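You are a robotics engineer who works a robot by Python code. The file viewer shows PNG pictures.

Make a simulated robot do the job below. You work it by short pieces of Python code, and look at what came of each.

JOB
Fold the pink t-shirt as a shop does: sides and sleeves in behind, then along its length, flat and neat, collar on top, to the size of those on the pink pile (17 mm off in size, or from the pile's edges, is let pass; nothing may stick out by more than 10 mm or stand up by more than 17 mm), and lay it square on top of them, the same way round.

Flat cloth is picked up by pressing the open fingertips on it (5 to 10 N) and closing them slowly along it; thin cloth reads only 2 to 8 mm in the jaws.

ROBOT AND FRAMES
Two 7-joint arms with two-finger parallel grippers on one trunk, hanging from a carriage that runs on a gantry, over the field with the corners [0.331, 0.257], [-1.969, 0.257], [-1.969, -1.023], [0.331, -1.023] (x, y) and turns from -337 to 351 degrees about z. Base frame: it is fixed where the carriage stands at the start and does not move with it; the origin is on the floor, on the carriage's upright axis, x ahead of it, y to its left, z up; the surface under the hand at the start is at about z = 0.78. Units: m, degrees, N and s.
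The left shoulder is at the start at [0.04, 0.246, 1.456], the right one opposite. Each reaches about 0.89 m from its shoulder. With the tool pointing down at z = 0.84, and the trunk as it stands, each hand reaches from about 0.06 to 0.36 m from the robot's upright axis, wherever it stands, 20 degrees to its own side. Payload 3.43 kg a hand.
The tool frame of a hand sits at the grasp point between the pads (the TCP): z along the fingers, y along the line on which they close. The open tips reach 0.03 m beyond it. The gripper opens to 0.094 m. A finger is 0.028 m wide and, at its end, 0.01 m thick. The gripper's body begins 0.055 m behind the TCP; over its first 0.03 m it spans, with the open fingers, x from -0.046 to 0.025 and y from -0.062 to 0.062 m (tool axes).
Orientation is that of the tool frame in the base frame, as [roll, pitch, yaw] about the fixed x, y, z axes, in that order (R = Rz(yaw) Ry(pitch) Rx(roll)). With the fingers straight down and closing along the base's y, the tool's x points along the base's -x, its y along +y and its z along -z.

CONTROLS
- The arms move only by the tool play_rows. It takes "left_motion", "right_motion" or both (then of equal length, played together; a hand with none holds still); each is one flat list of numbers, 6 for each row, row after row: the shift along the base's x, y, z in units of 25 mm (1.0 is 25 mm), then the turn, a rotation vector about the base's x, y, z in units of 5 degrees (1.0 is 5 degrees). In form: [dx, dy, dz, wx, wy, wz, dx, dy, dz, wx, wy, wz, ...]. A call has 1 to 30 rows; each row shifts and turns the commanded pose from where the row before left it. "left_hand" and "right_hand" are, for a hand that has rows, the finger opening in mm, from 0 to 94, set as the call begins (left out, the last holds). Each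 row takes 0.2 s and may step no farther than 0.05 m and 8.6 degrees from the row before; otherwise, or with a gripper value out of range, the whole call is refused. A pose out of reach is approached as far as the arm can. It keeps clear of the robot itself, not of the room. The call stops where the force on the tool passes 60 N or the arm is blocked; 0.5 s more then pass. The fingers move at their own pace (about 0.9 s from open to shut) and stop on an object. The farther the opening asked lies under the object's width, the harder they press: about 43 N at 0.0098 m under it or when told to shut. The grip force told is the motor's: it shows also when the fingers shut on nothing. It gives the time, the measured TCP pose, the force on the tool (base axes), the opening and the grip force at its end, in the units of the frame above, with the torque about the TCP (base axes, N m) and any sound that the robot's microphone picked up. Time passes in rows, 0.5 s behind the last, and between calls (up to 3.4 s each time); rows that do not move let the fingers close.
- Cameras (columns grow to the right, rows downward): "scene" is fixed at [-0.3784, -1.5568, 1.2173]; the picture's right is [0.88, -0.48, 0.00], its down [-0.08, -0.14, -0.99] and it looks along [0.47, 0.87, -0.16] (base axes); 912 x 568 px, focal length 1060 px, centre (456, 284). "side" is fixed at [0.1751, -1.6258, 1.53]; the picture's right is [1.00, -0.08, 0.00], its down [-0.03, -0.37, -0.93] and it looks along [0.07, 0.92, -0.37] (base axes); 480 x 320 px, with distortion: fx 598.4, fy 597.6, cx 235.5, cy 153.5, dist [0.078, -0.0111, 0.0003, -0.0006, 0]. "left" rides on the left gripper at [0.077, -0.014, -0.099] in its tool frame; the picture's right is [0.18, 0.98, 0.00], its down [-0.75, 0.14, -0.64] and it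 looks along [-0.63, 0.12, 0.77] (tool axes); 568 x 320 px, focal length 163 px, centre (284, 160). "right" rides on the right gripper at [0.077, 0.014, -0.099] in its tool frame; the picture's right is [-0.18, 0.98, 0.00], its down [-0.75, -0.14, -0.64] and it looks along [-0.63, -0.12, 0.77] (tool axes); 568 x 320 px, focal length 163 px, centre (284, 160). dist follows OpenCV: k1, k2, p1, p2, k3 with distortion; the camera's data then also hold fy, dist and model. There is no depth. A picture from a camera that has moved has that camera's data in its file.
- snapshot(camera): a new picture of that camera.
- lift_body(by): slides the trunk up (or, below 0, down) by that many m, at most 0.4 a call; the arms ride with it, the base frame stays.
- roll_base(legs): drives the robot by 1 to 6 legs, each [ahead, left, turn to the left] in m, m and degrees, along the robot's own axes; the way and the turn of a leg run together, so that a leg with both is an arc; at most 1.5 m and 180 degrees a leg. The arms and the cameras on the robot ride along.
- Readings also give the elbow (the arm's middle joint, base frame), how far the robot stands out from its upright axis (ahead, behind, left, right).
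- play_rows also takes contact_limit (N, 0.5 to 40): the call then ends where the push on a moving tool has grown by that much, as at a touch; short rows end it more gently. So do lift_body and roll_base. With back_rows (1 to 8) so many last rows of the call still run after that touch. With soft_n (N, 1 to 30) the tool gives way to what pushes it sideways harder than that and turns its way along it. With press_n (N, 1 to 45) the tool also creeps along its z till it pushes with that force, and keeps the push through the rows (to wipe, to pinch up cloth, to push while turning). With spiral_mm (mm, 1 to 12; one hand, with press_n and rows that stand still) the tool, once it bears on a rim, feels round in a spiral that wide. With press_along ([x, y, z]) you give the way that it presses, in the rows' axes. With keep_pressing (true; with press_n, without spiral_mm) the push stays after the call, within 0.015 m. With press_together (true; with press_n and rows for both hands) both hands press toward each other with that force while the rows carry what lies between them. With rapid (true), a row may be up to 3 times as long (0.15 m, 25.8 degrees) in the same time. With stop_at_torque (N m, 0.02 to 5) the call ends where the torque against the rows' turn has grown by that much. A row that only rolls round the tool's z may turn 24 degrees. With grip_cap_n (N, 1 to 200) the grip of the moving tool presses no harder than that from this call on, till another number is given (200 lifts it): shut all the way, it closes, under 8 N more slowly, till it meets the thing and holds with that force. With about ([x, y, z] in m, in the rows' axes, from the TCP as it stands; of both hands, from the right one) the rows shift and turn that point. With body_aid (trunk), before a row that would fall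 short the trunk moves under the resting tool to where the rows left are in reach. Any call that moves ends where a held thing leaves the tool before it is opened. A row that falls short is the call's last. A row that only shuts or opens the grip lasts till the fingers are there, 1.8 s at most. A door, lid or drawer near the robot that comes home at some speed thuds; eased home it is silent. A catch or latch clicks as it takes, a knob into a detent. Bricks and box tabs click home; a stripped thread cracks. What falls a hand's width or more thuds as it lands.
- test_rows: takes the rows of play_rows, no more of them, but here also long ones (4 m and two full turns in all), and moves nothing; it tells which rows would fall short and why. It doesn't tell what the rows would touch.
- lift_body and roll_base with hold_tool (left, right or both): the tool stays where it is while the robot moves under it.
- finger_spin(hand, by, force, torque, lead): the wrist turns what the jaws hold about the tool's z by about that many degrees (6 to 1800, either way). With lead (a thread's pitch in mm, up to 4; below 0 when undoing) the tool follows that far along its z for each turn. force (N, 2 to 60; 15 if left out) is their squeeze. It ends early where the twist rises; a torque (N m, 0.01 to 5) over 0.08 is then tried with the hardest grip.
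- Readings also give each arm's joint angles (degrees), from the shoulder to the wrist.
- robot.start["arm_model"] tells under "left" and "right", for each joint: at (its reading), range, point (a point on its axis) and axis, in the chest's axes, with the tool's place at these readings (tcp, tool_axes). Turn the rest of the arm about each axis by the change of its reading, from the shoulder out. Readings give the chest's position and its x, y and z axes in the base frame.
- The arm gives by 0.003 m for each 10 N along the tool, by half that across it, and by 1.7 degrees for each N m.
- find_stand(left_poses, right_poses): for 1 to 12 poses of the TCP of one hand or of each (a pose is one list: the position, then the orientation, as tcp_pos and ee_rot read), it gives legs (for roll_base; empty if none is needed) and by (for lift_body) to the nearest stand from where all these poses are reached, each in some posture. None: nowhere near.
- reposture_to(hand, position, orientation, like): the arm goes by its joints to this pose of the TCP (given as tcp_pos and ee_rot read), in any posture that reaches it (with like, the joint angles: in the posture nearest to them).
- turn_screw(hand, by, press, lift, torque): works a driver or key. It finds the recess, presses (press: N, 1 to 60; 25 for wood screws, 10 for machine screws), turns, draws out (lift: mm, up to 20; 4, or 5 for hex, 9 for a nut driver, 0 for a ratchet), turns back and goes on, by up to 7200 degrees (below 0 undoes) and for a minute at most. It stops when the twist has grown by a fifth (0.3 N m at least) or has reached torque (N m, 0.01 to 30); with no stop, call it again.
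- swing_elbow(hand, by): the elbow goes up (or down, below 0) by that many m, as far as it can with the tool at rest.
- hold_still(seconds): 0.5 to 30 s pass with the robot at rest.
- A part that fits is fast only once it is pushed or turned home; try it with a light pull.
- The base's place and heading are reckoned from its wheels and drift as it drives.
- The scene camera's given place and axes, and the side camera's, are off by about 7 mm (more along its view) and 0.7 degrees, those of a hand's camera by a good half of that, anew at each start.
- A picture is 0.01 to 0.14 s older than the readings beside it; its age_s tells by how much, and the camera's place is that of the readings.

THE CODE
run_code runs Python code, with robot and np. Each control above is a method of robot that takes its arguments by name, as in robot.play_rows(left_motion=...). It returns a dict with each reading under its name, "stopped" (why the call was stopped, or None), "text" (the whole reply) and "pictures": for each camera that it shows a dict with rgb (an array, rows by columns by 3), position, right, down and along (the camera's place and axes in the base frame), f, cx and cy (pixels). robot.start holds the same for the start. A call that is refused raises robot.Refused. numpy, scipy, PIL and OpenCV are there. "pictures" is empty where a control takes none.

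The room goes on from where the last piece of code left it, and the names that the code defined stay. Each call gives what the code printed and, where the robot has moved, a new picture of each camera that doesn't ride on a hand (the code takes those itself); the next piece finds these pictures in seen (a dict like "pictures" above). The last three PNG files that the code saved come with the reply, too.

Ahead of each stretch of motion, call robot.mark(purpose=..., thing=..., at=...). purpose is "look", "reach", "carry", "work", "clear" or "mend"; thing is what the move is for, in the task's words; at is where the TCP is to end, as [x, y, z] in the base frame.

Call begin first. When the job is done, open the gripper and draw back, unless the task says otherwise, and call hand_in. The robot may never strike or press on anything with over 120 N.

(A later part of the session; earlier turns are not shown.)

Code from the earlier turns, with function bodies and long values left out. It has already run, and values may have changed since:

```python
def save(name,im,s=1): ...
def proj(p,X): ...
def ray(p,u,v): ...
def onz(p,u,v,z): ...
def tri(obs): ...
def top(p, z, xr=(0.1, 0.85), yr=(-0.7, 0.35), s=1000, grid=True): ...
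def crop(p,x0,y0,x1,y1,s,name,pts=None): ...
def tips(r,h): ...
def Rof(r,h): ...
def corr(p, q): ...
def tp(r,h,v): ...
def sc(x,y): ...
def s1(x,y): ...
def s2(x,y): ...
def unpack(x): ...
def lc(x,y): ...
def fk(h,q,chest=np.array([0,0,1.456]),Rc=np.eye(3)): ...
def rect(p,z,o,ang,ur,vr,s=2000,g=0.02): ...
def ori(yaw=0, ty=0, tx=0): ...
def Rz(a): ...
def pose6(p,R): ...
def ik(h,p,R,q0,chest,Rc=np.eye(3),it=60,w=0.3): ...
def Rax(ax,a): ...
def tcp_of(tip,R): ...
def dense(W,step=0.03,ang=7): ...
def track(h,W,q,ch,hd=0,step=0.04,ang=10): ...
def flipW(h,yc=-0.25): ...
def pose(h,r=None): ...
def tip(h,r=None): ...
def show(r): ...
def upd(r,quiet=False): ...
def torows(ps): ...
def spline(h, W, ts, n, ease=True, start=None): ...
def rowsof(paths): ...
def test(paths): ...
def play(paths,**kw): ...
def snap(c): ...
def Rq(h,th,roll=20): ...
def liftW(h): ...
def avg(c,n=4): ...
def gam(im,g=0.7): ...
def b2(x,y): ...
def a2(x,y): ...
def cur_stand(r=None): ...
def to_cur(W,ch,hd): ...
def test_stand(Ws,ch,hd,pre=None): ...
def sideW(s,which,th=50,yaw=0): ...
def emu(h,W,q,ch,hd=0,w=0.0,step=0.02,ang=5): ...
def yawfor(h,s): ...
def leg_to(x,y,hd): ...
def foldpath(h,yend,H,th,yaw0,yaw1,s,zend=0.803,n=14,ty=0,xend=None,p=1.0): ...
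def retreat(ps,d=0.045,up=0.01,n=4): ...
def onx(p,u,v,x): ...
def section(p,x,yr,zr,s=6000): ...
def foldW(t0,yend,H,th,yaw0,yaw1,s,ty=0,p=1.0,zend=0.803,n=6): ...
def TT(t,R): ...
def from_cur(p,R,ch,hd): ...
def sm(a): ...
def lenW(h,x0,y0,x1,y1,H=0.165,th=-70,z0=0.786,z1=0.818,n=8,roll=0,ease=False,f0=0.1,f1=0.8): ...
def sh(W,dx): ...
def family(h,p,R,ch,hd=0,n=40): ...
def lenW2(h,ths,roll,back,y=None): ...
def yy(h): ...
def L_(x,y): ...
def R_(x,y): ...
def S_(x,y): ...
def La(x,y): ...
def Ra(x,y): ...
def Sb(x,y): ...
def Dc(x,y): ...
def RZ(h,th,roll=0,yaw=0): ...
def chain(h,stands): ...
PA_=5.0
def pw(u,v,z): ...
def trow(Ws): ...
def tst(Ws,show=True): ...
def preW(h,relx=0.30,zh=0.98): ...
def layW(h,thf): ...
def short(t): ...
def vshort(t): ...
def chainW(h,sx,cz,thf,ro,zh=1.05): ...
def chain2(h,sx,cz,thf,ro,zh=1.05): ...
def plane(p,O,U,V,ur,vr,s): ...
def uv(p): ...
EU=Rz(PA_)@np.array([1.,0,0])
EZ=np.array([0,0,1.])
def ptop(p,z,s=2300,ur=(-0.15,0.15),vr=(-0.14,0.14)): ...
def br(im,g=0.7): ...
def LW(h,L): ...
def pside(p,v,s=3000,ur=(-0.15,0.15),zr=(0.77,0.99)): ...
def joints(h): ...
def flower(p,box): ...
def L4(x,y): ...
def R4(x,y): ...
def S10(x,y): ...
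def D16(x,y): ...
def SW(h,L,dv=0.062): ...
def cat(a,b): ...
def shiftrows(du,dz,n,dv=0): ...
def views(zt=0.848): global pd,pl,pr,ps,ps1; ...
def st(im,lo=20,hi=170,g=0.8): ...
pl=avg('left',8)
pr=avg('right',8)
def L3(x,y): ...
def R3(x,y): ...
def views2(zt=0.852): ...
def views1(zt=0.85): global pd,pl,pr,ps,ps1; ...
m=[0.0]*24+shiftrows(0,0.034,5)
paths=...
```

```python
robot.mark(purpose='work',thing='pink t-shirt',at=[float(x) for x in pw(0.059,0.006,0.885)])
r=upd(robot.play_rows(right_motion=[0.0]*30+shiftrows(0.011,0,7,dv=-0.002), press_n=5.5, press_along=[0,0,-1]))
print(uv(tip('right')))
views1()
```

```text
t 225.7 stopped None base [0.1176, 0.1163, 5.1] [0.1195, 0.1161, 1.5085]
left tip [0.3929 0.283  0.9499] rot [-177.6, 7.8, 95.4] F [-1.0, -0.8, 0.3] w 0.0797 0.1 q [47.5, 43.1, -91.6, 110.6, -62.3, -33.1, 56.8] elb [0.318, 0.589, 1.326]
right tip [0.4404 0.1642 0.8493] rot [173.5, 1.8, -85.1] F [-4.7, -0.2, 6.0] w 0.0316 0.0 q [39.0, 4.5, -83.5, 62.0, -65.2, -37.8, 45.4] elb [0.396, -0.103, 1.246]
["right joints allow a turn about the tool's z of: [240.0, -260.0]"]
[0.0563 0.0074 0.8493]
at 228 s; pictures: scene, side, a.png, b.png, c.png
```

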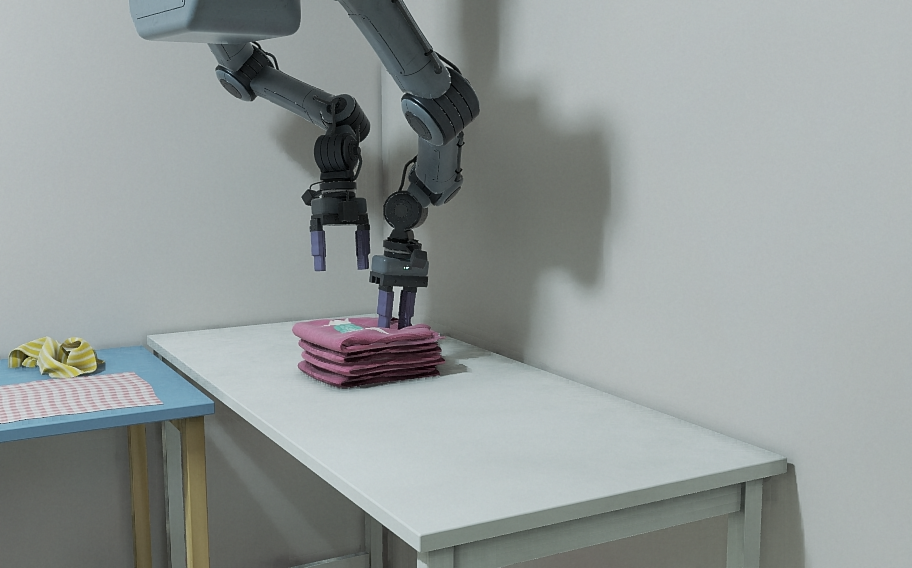

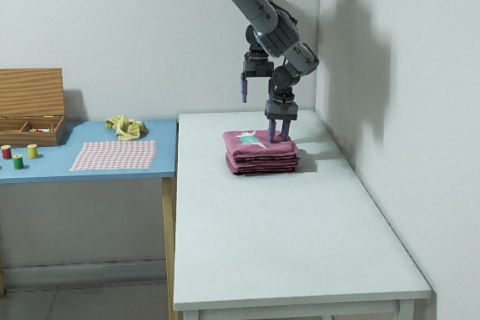

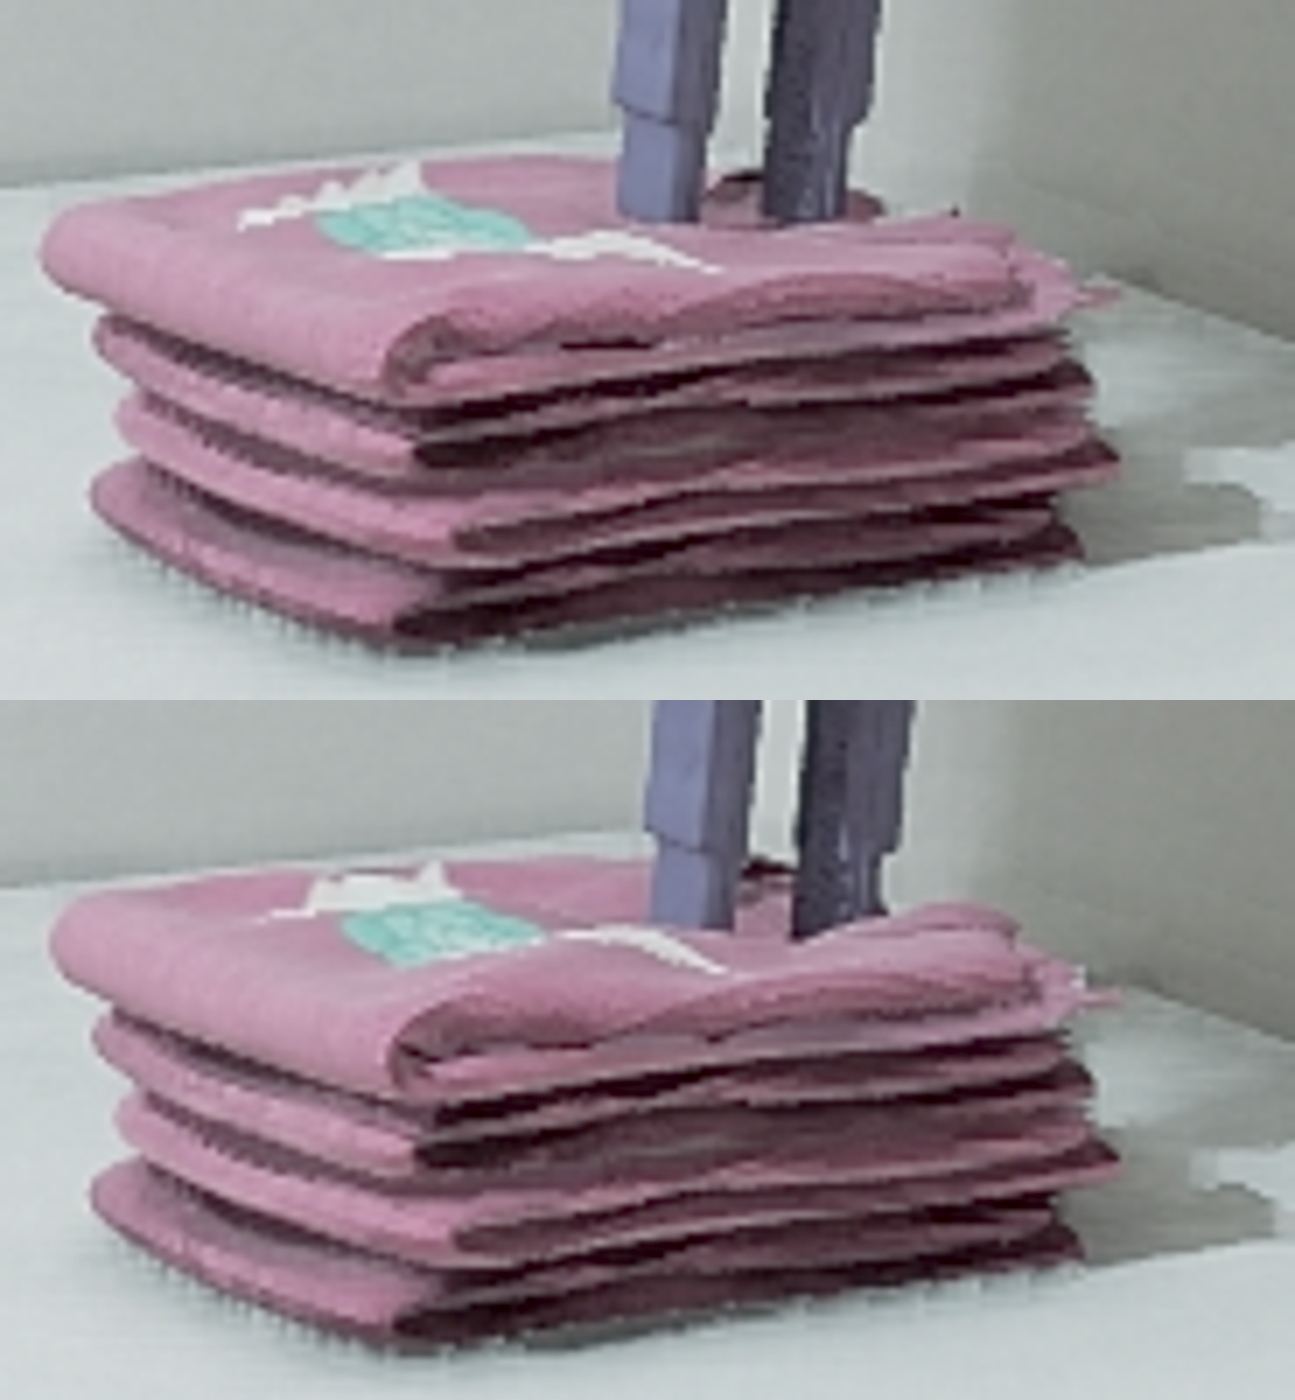

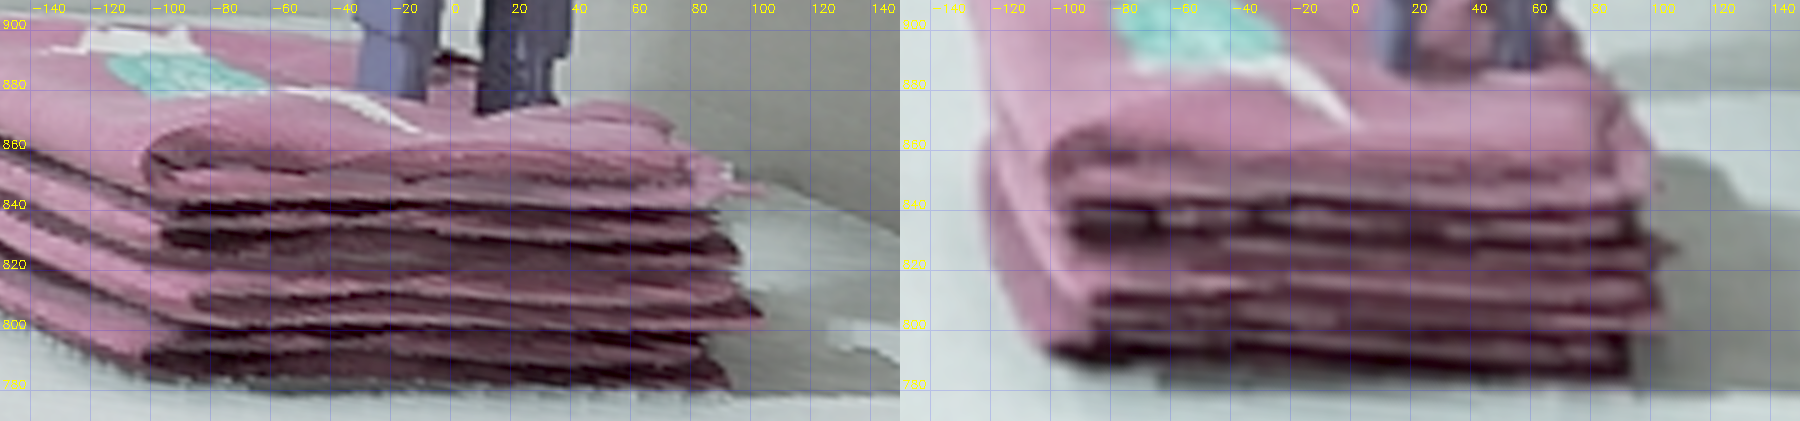

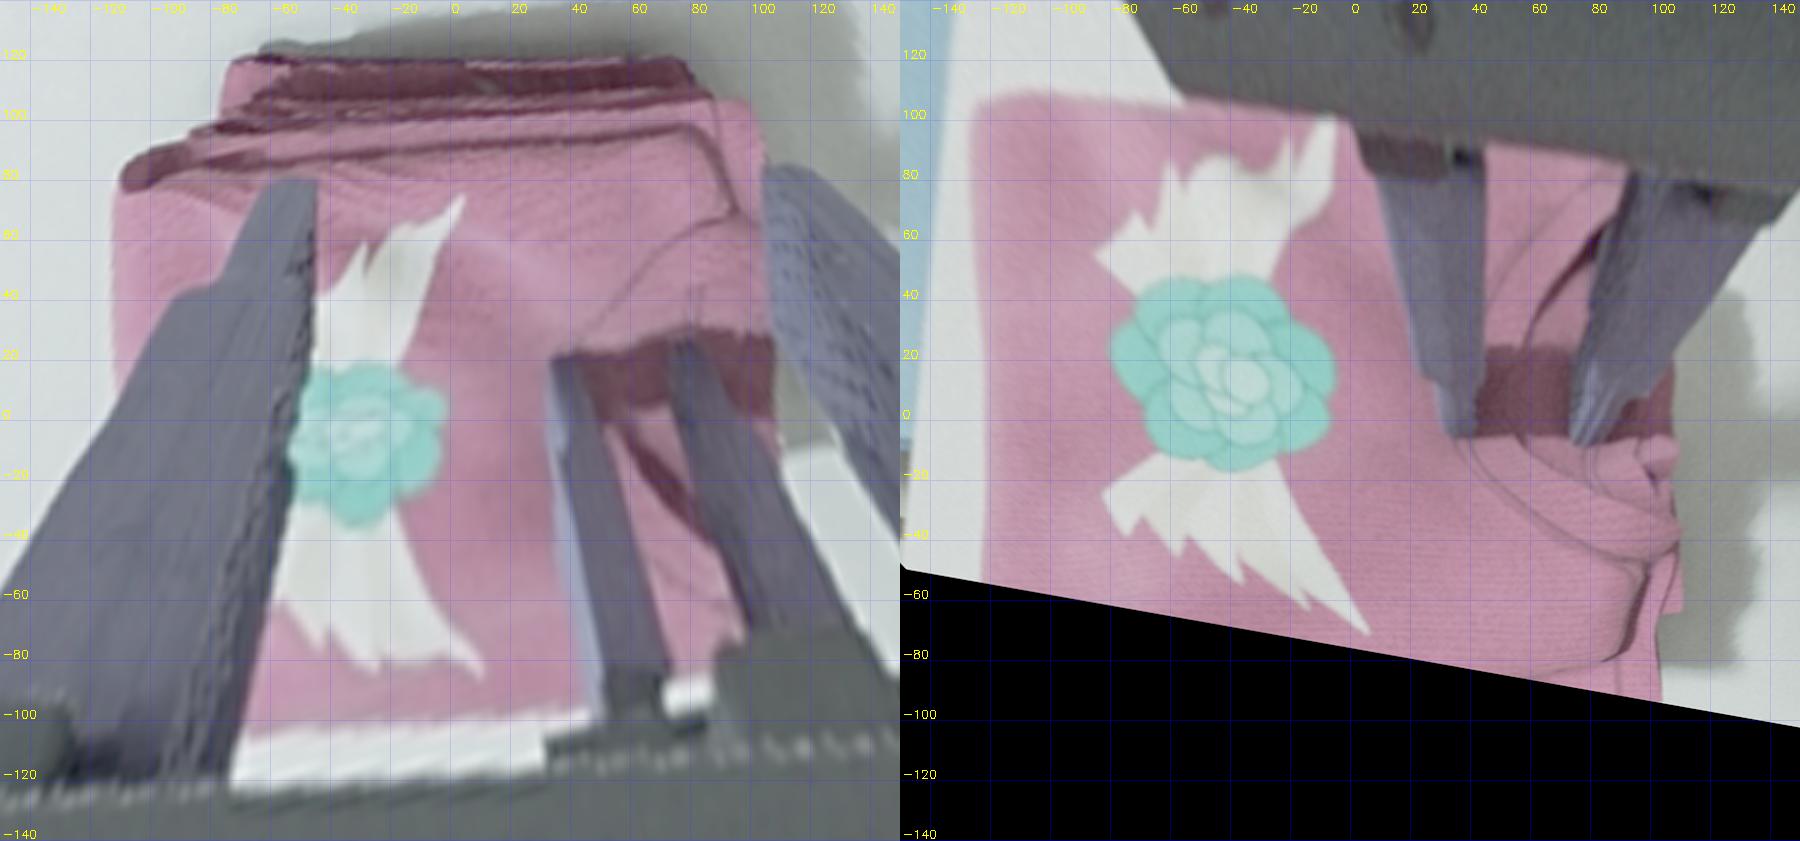

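```python
robot.mark(purpose='work',thing='pink t-shirt',at=[float(x) for x in pw(0.064,0.006,0.88)])
r=upd(robot.play_rows(right_motion=shiftrows(0.008,0,6,dv=-0.002), press_n=4.0, press_along=[0,0,-1]))
print(uv(tip('right')))
views1()
```

```text
t 230.4 stopped None base [0.1176, 0.1163, 5.1] [0.1195, 0.1161, 1.5085]
left tip [0.393  0.283  0.9501] rot [-177.6, 7.8, 95.4] F [-1.1, -0.5, 0.5] w 0.0797 0.0 q [47.5, 43.1, -91.6, 110.6, -62.3, -33.1, 56.8] elb [0.318, 0.589, 1.326]
right tip [0.4496 0.1632 0.8493] rot [173.6, 1.8, -85.1] F [-4.9, -0.3, 3.6] w 0.0316 0.1 q [39.6, 4.2, -83.3, 60.5, -65.0, -37.0, 44.2] elb [0.399, -0.101, 1.249]
["right joints allow a turn about the tool's z of: [240.0, -260.0]"]
[0.0653 0.0056 0.8493]
at 233 s; pictures: scene, side, a.png, b.png, c.png
```

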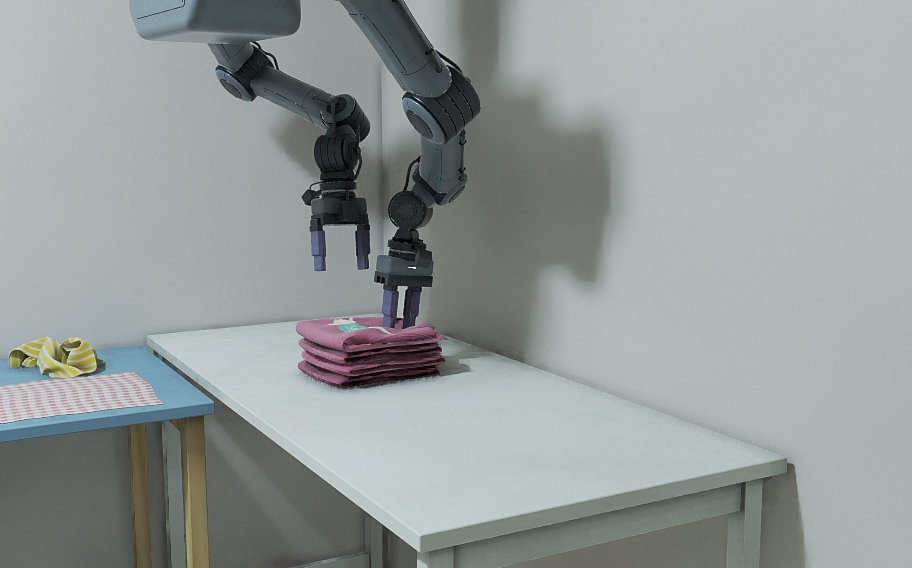

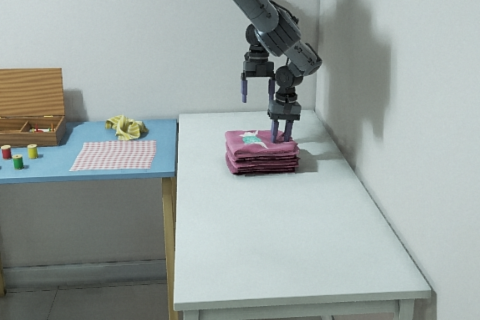

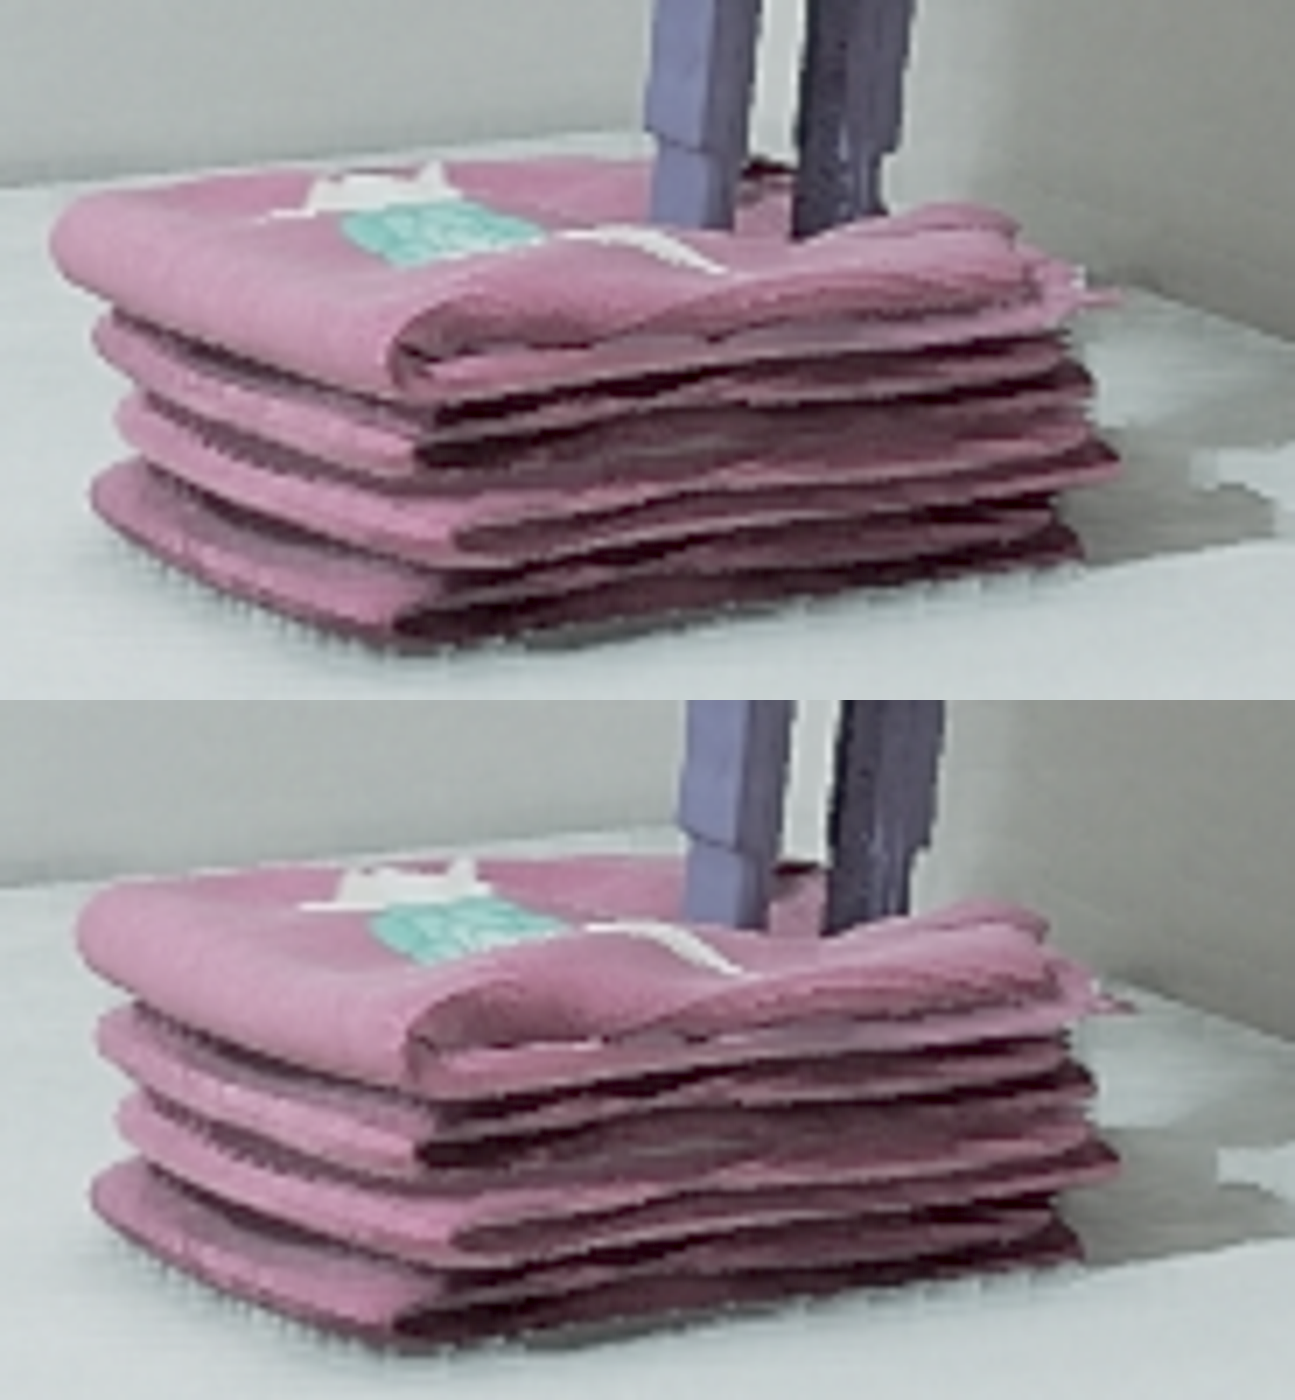

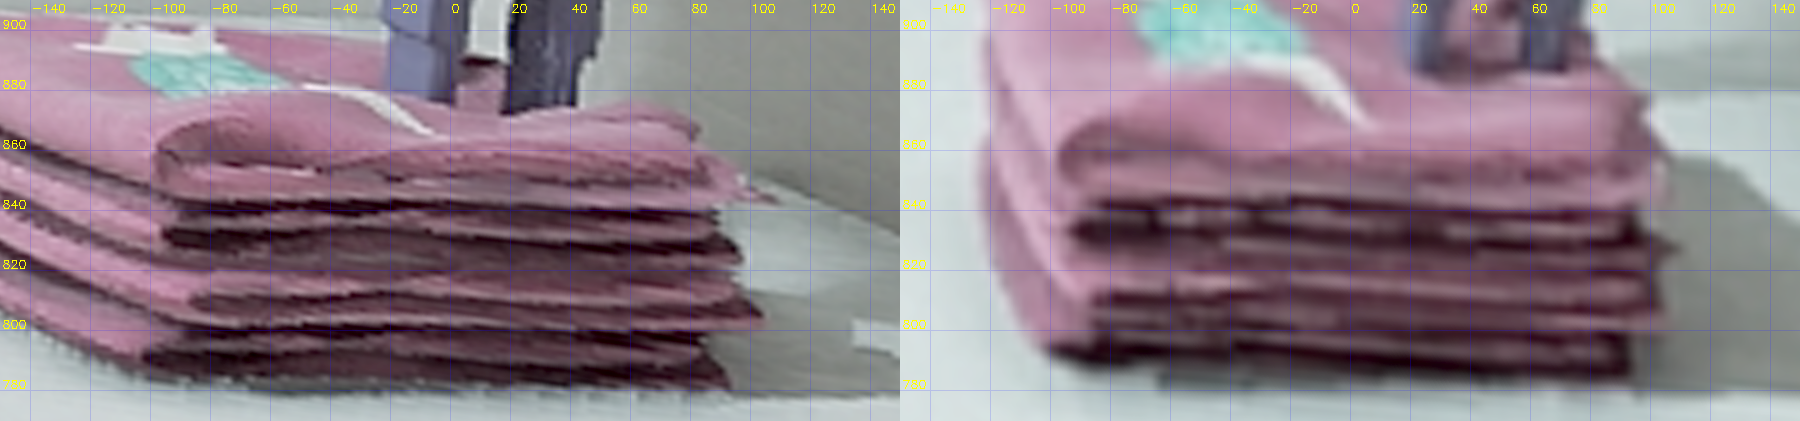

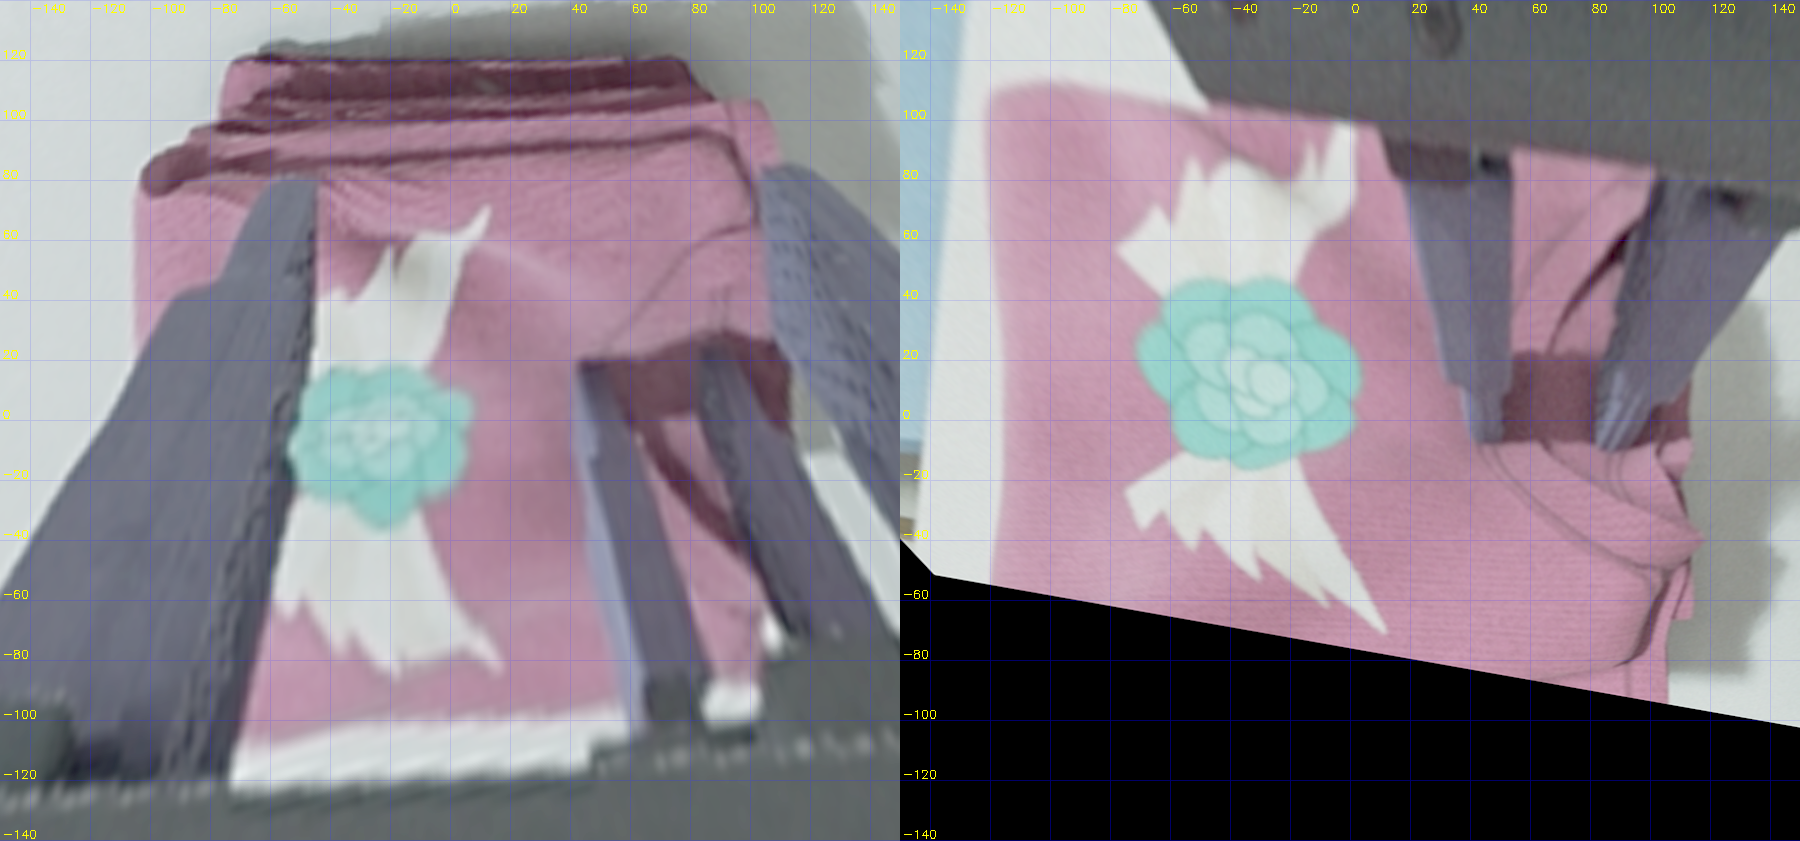

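```python
t0=uv(tip('right'))
R0=pose('right')[1]
W=[(pw(t0[0]-0.001,t0[1],0.872),R0),(pw(t0[0]-0.003,t0[1]-0.008,0.90),R0),(pw(0.02,-0.11,0.95),RZ('right',6,2,PA_))]
P=spline('right',W,[0.3,0.52,1.0],9)
print(vshort(test({'right':P})) if True else '')
robot.mark(purpose='clear',thing='pink t-shirt',at=[float(x) for x in P[-1][0]])
r=play({'right':P})
views2(0.852)
```

```text
every row is in reach
Traceback (most recent call last):
  File "code116", line 5, in <module>
    print(vshort(test({'right':P})) if True else '')
          ~~~~~~^^^^^^^^^^^^^^^^^^^
  File "code68", line 2, in vshort
    if t.startswith('every'): return 'OK'
       ^^^^^^^^^^^^
AttributeError: 'bool' object has no attribute 'startswith'
at 238 s; pictures: scene, side
```

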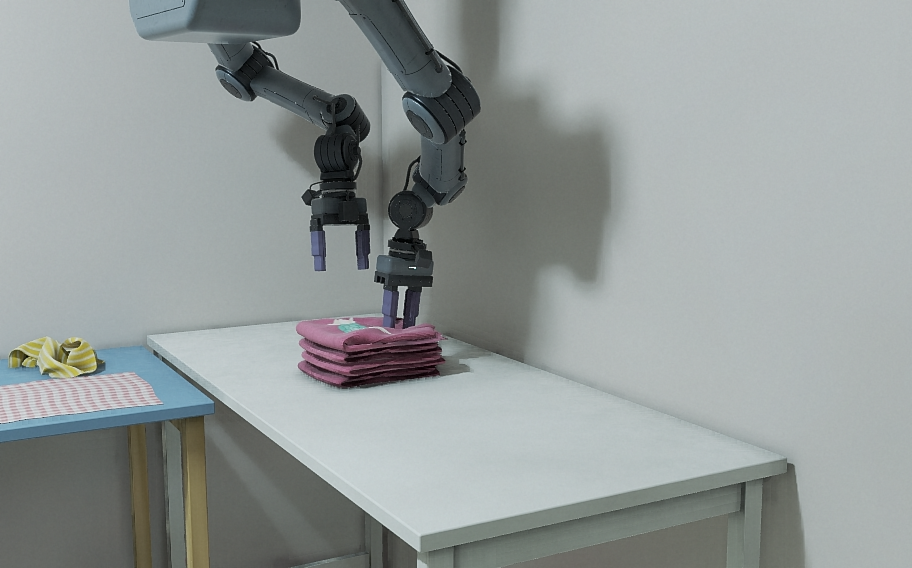

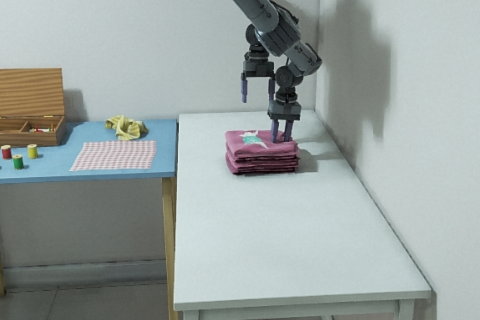

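```python
robot.mark(purpose='clear',thing='pink t-shirt',at=[float(x) for x in P[-1][0]])
r=play({'right':P})
views2(0.852)
```

```text
t 240.6 stopped None base [0.1176, 0.1164, 5.1] [0.1198, 0.1162, 1.5083]
left tip [0.3936 0.2832 0.9501] rot [-177.7, 7.8, 95.4] F [-0.3, -0.5, -0.4] w 0.0797 0.1 q [47.5, 43.1, -91.6, 110.6, -62.3, -33.1, 56.9] elb [0.318, 0.589, 1.326]
right tip [0.4162 0.0429 0.9486] rot [174.3, 1.9, -85.3] F [-0.8, 1.0, -0.1] w 0.032 0.0 q [53.6, 29.0, -96.7, 103.1, -71.9, -30.4, 70.2] elb [0.44, -0.241, 1.32]
["right joints allow a turn about the tool's z of: [100.0, -260.0]"]
at 241 s; pictures: scene, side, a.png, c.png, b.png
```

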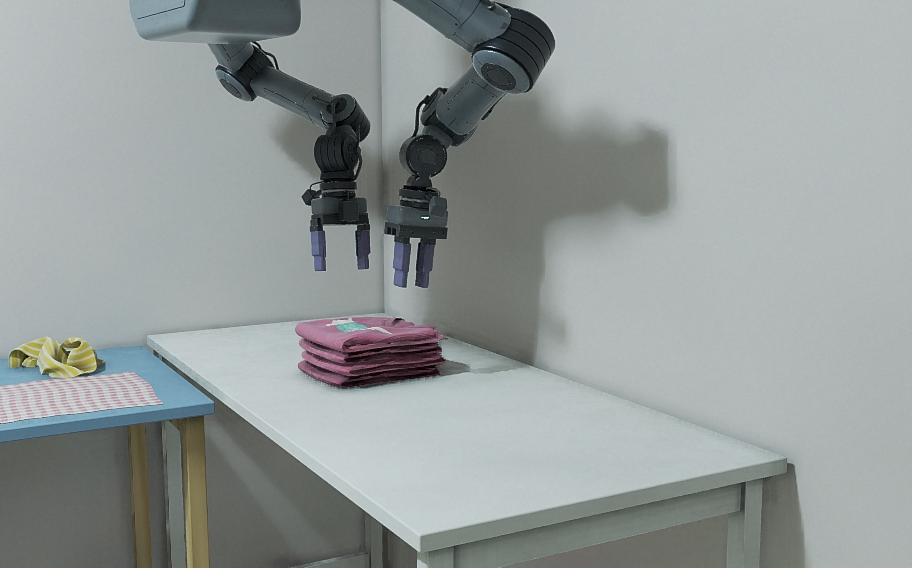

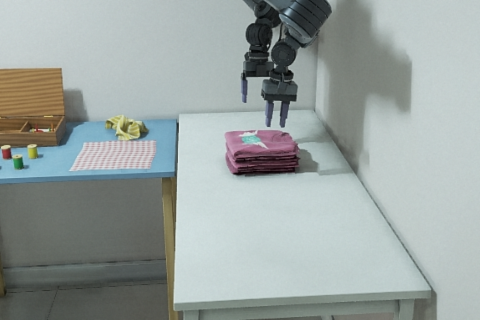

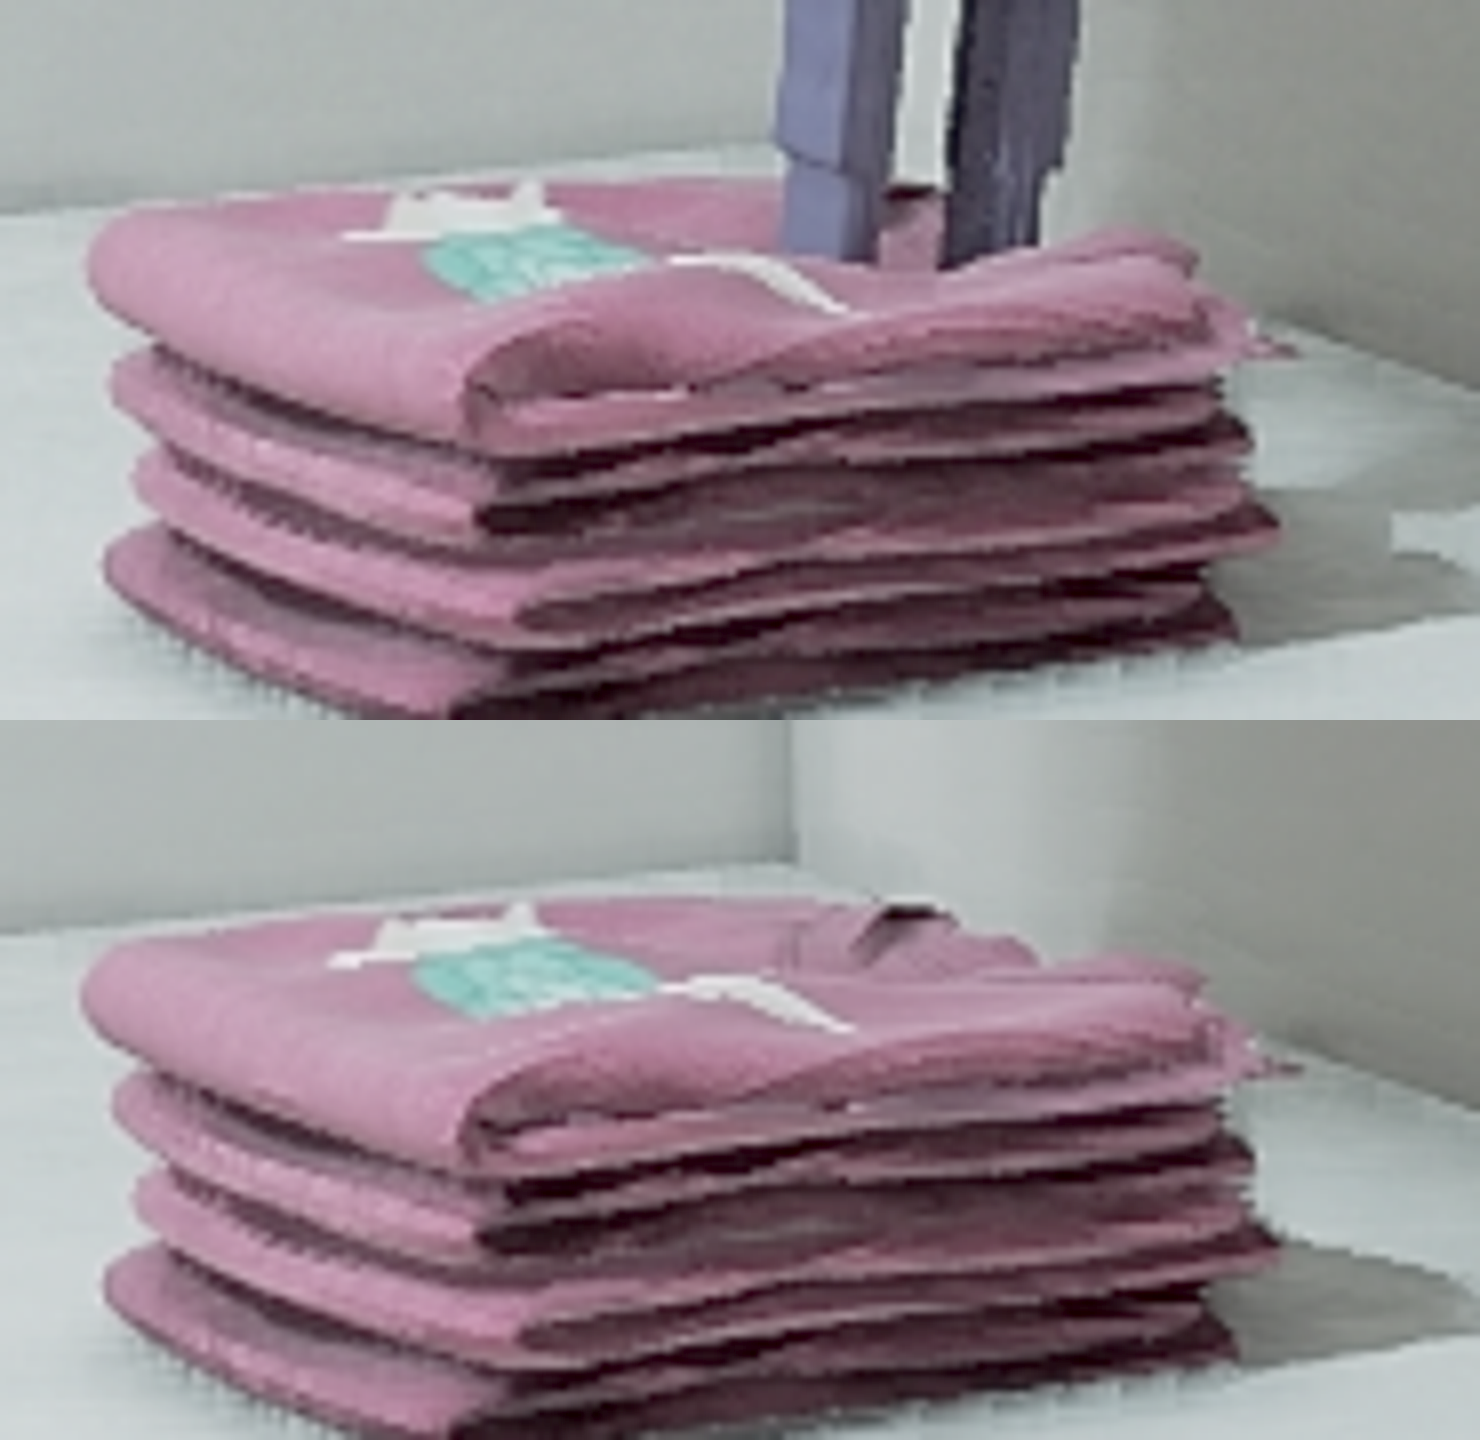

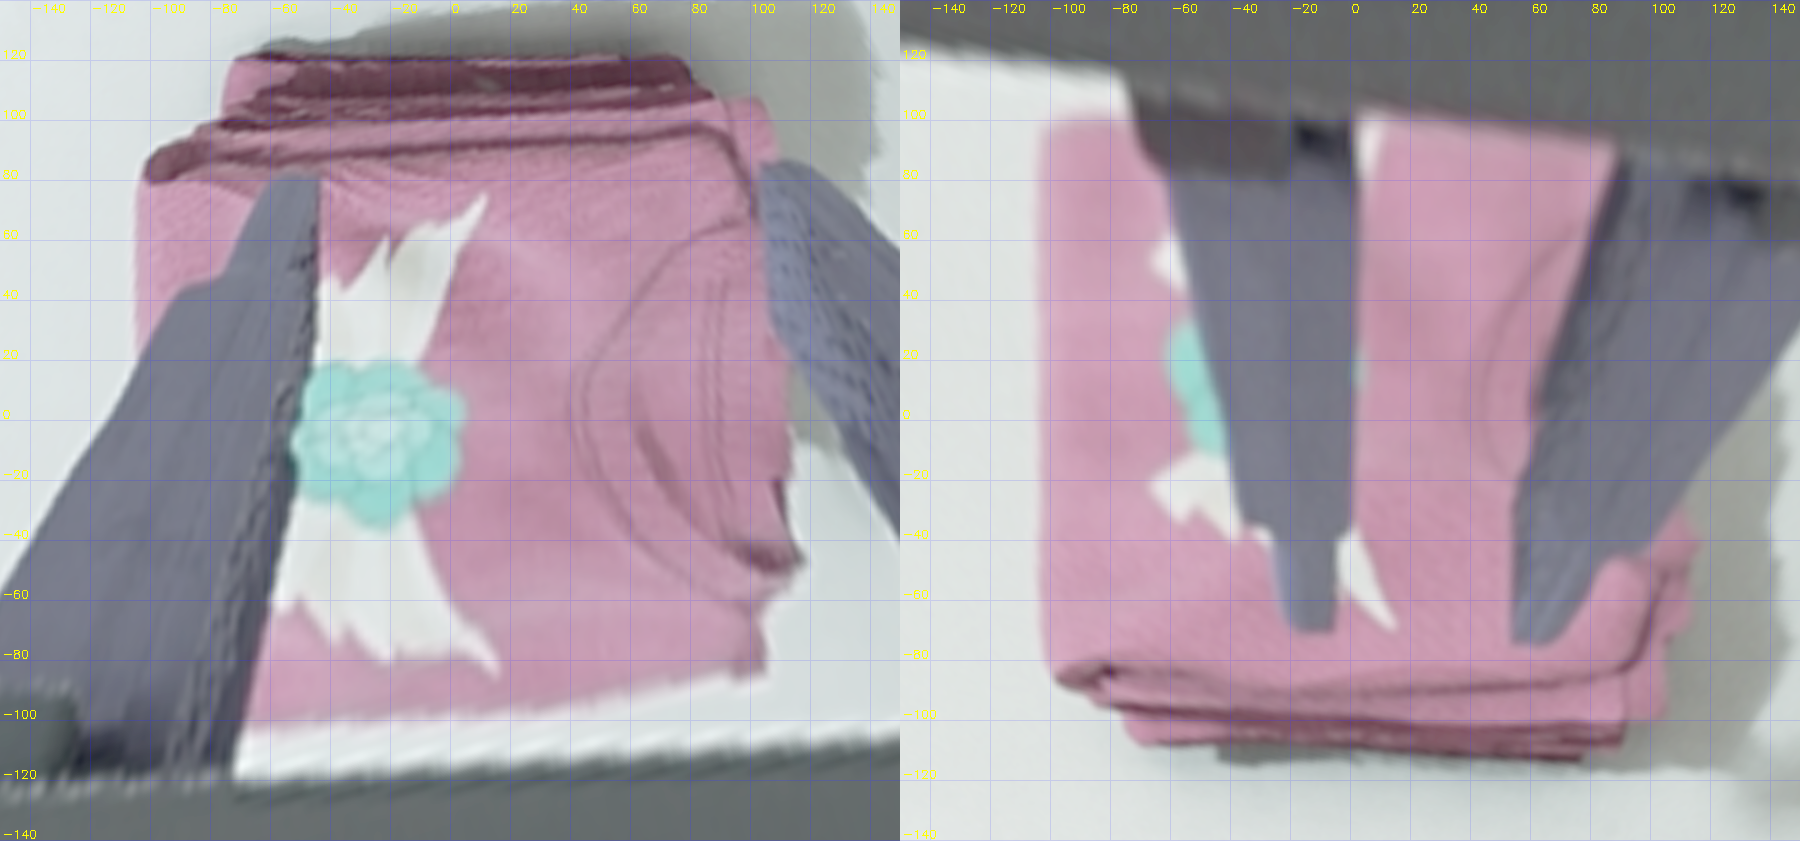

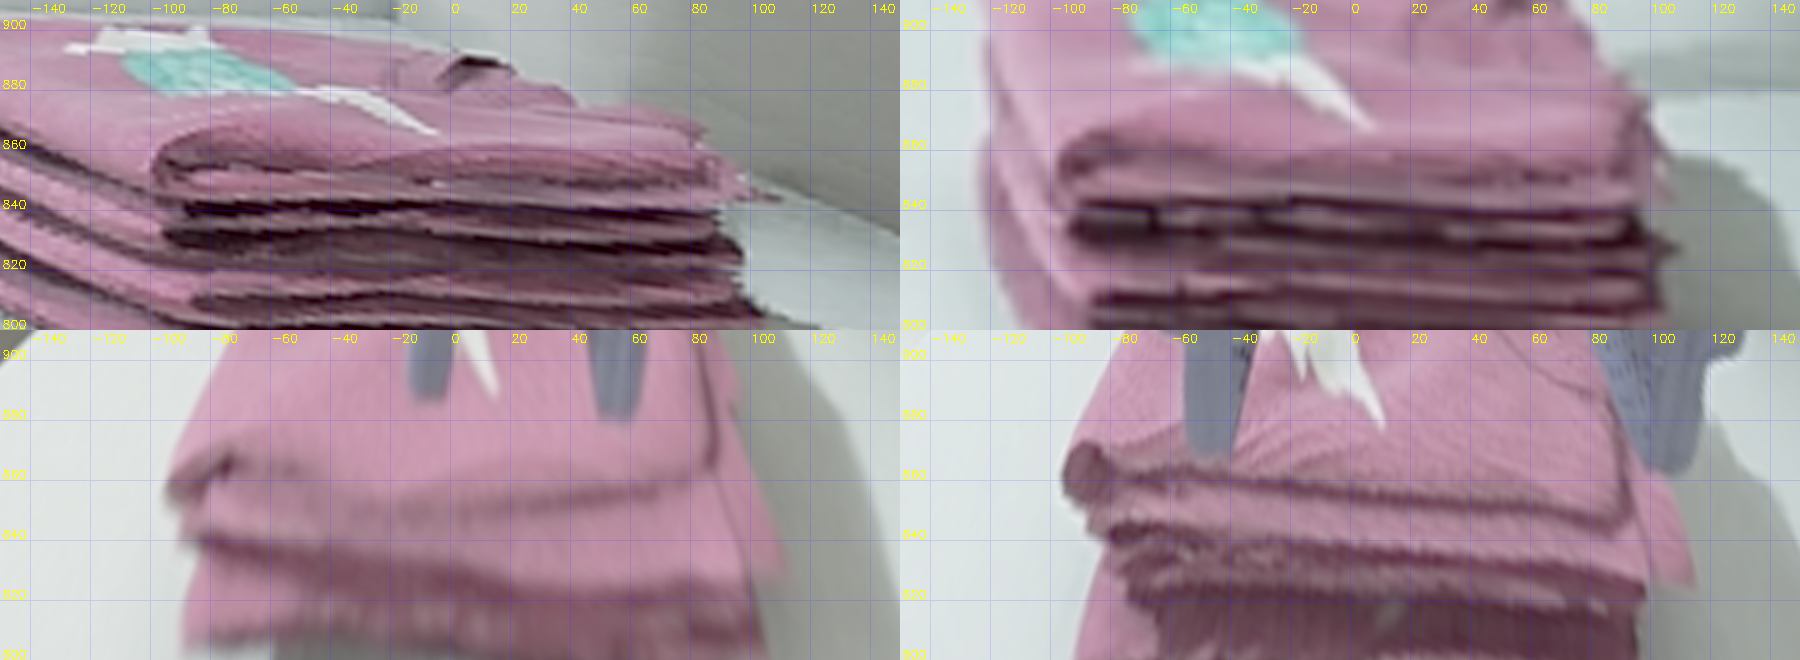

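```python
A=avg('scene'); Lp=avg('left'); Rp=avg('right'); D=avg('side')
save('a.png',br(crop(A,285,305,455,365,10,None)))
save('b.png',br(Lp['rgb'],0.6),3)
save('c.png',br(Rp['rgb'],0.6),3)
```

```text
at 241 s; pictures: a.png, b.png, c.png
```

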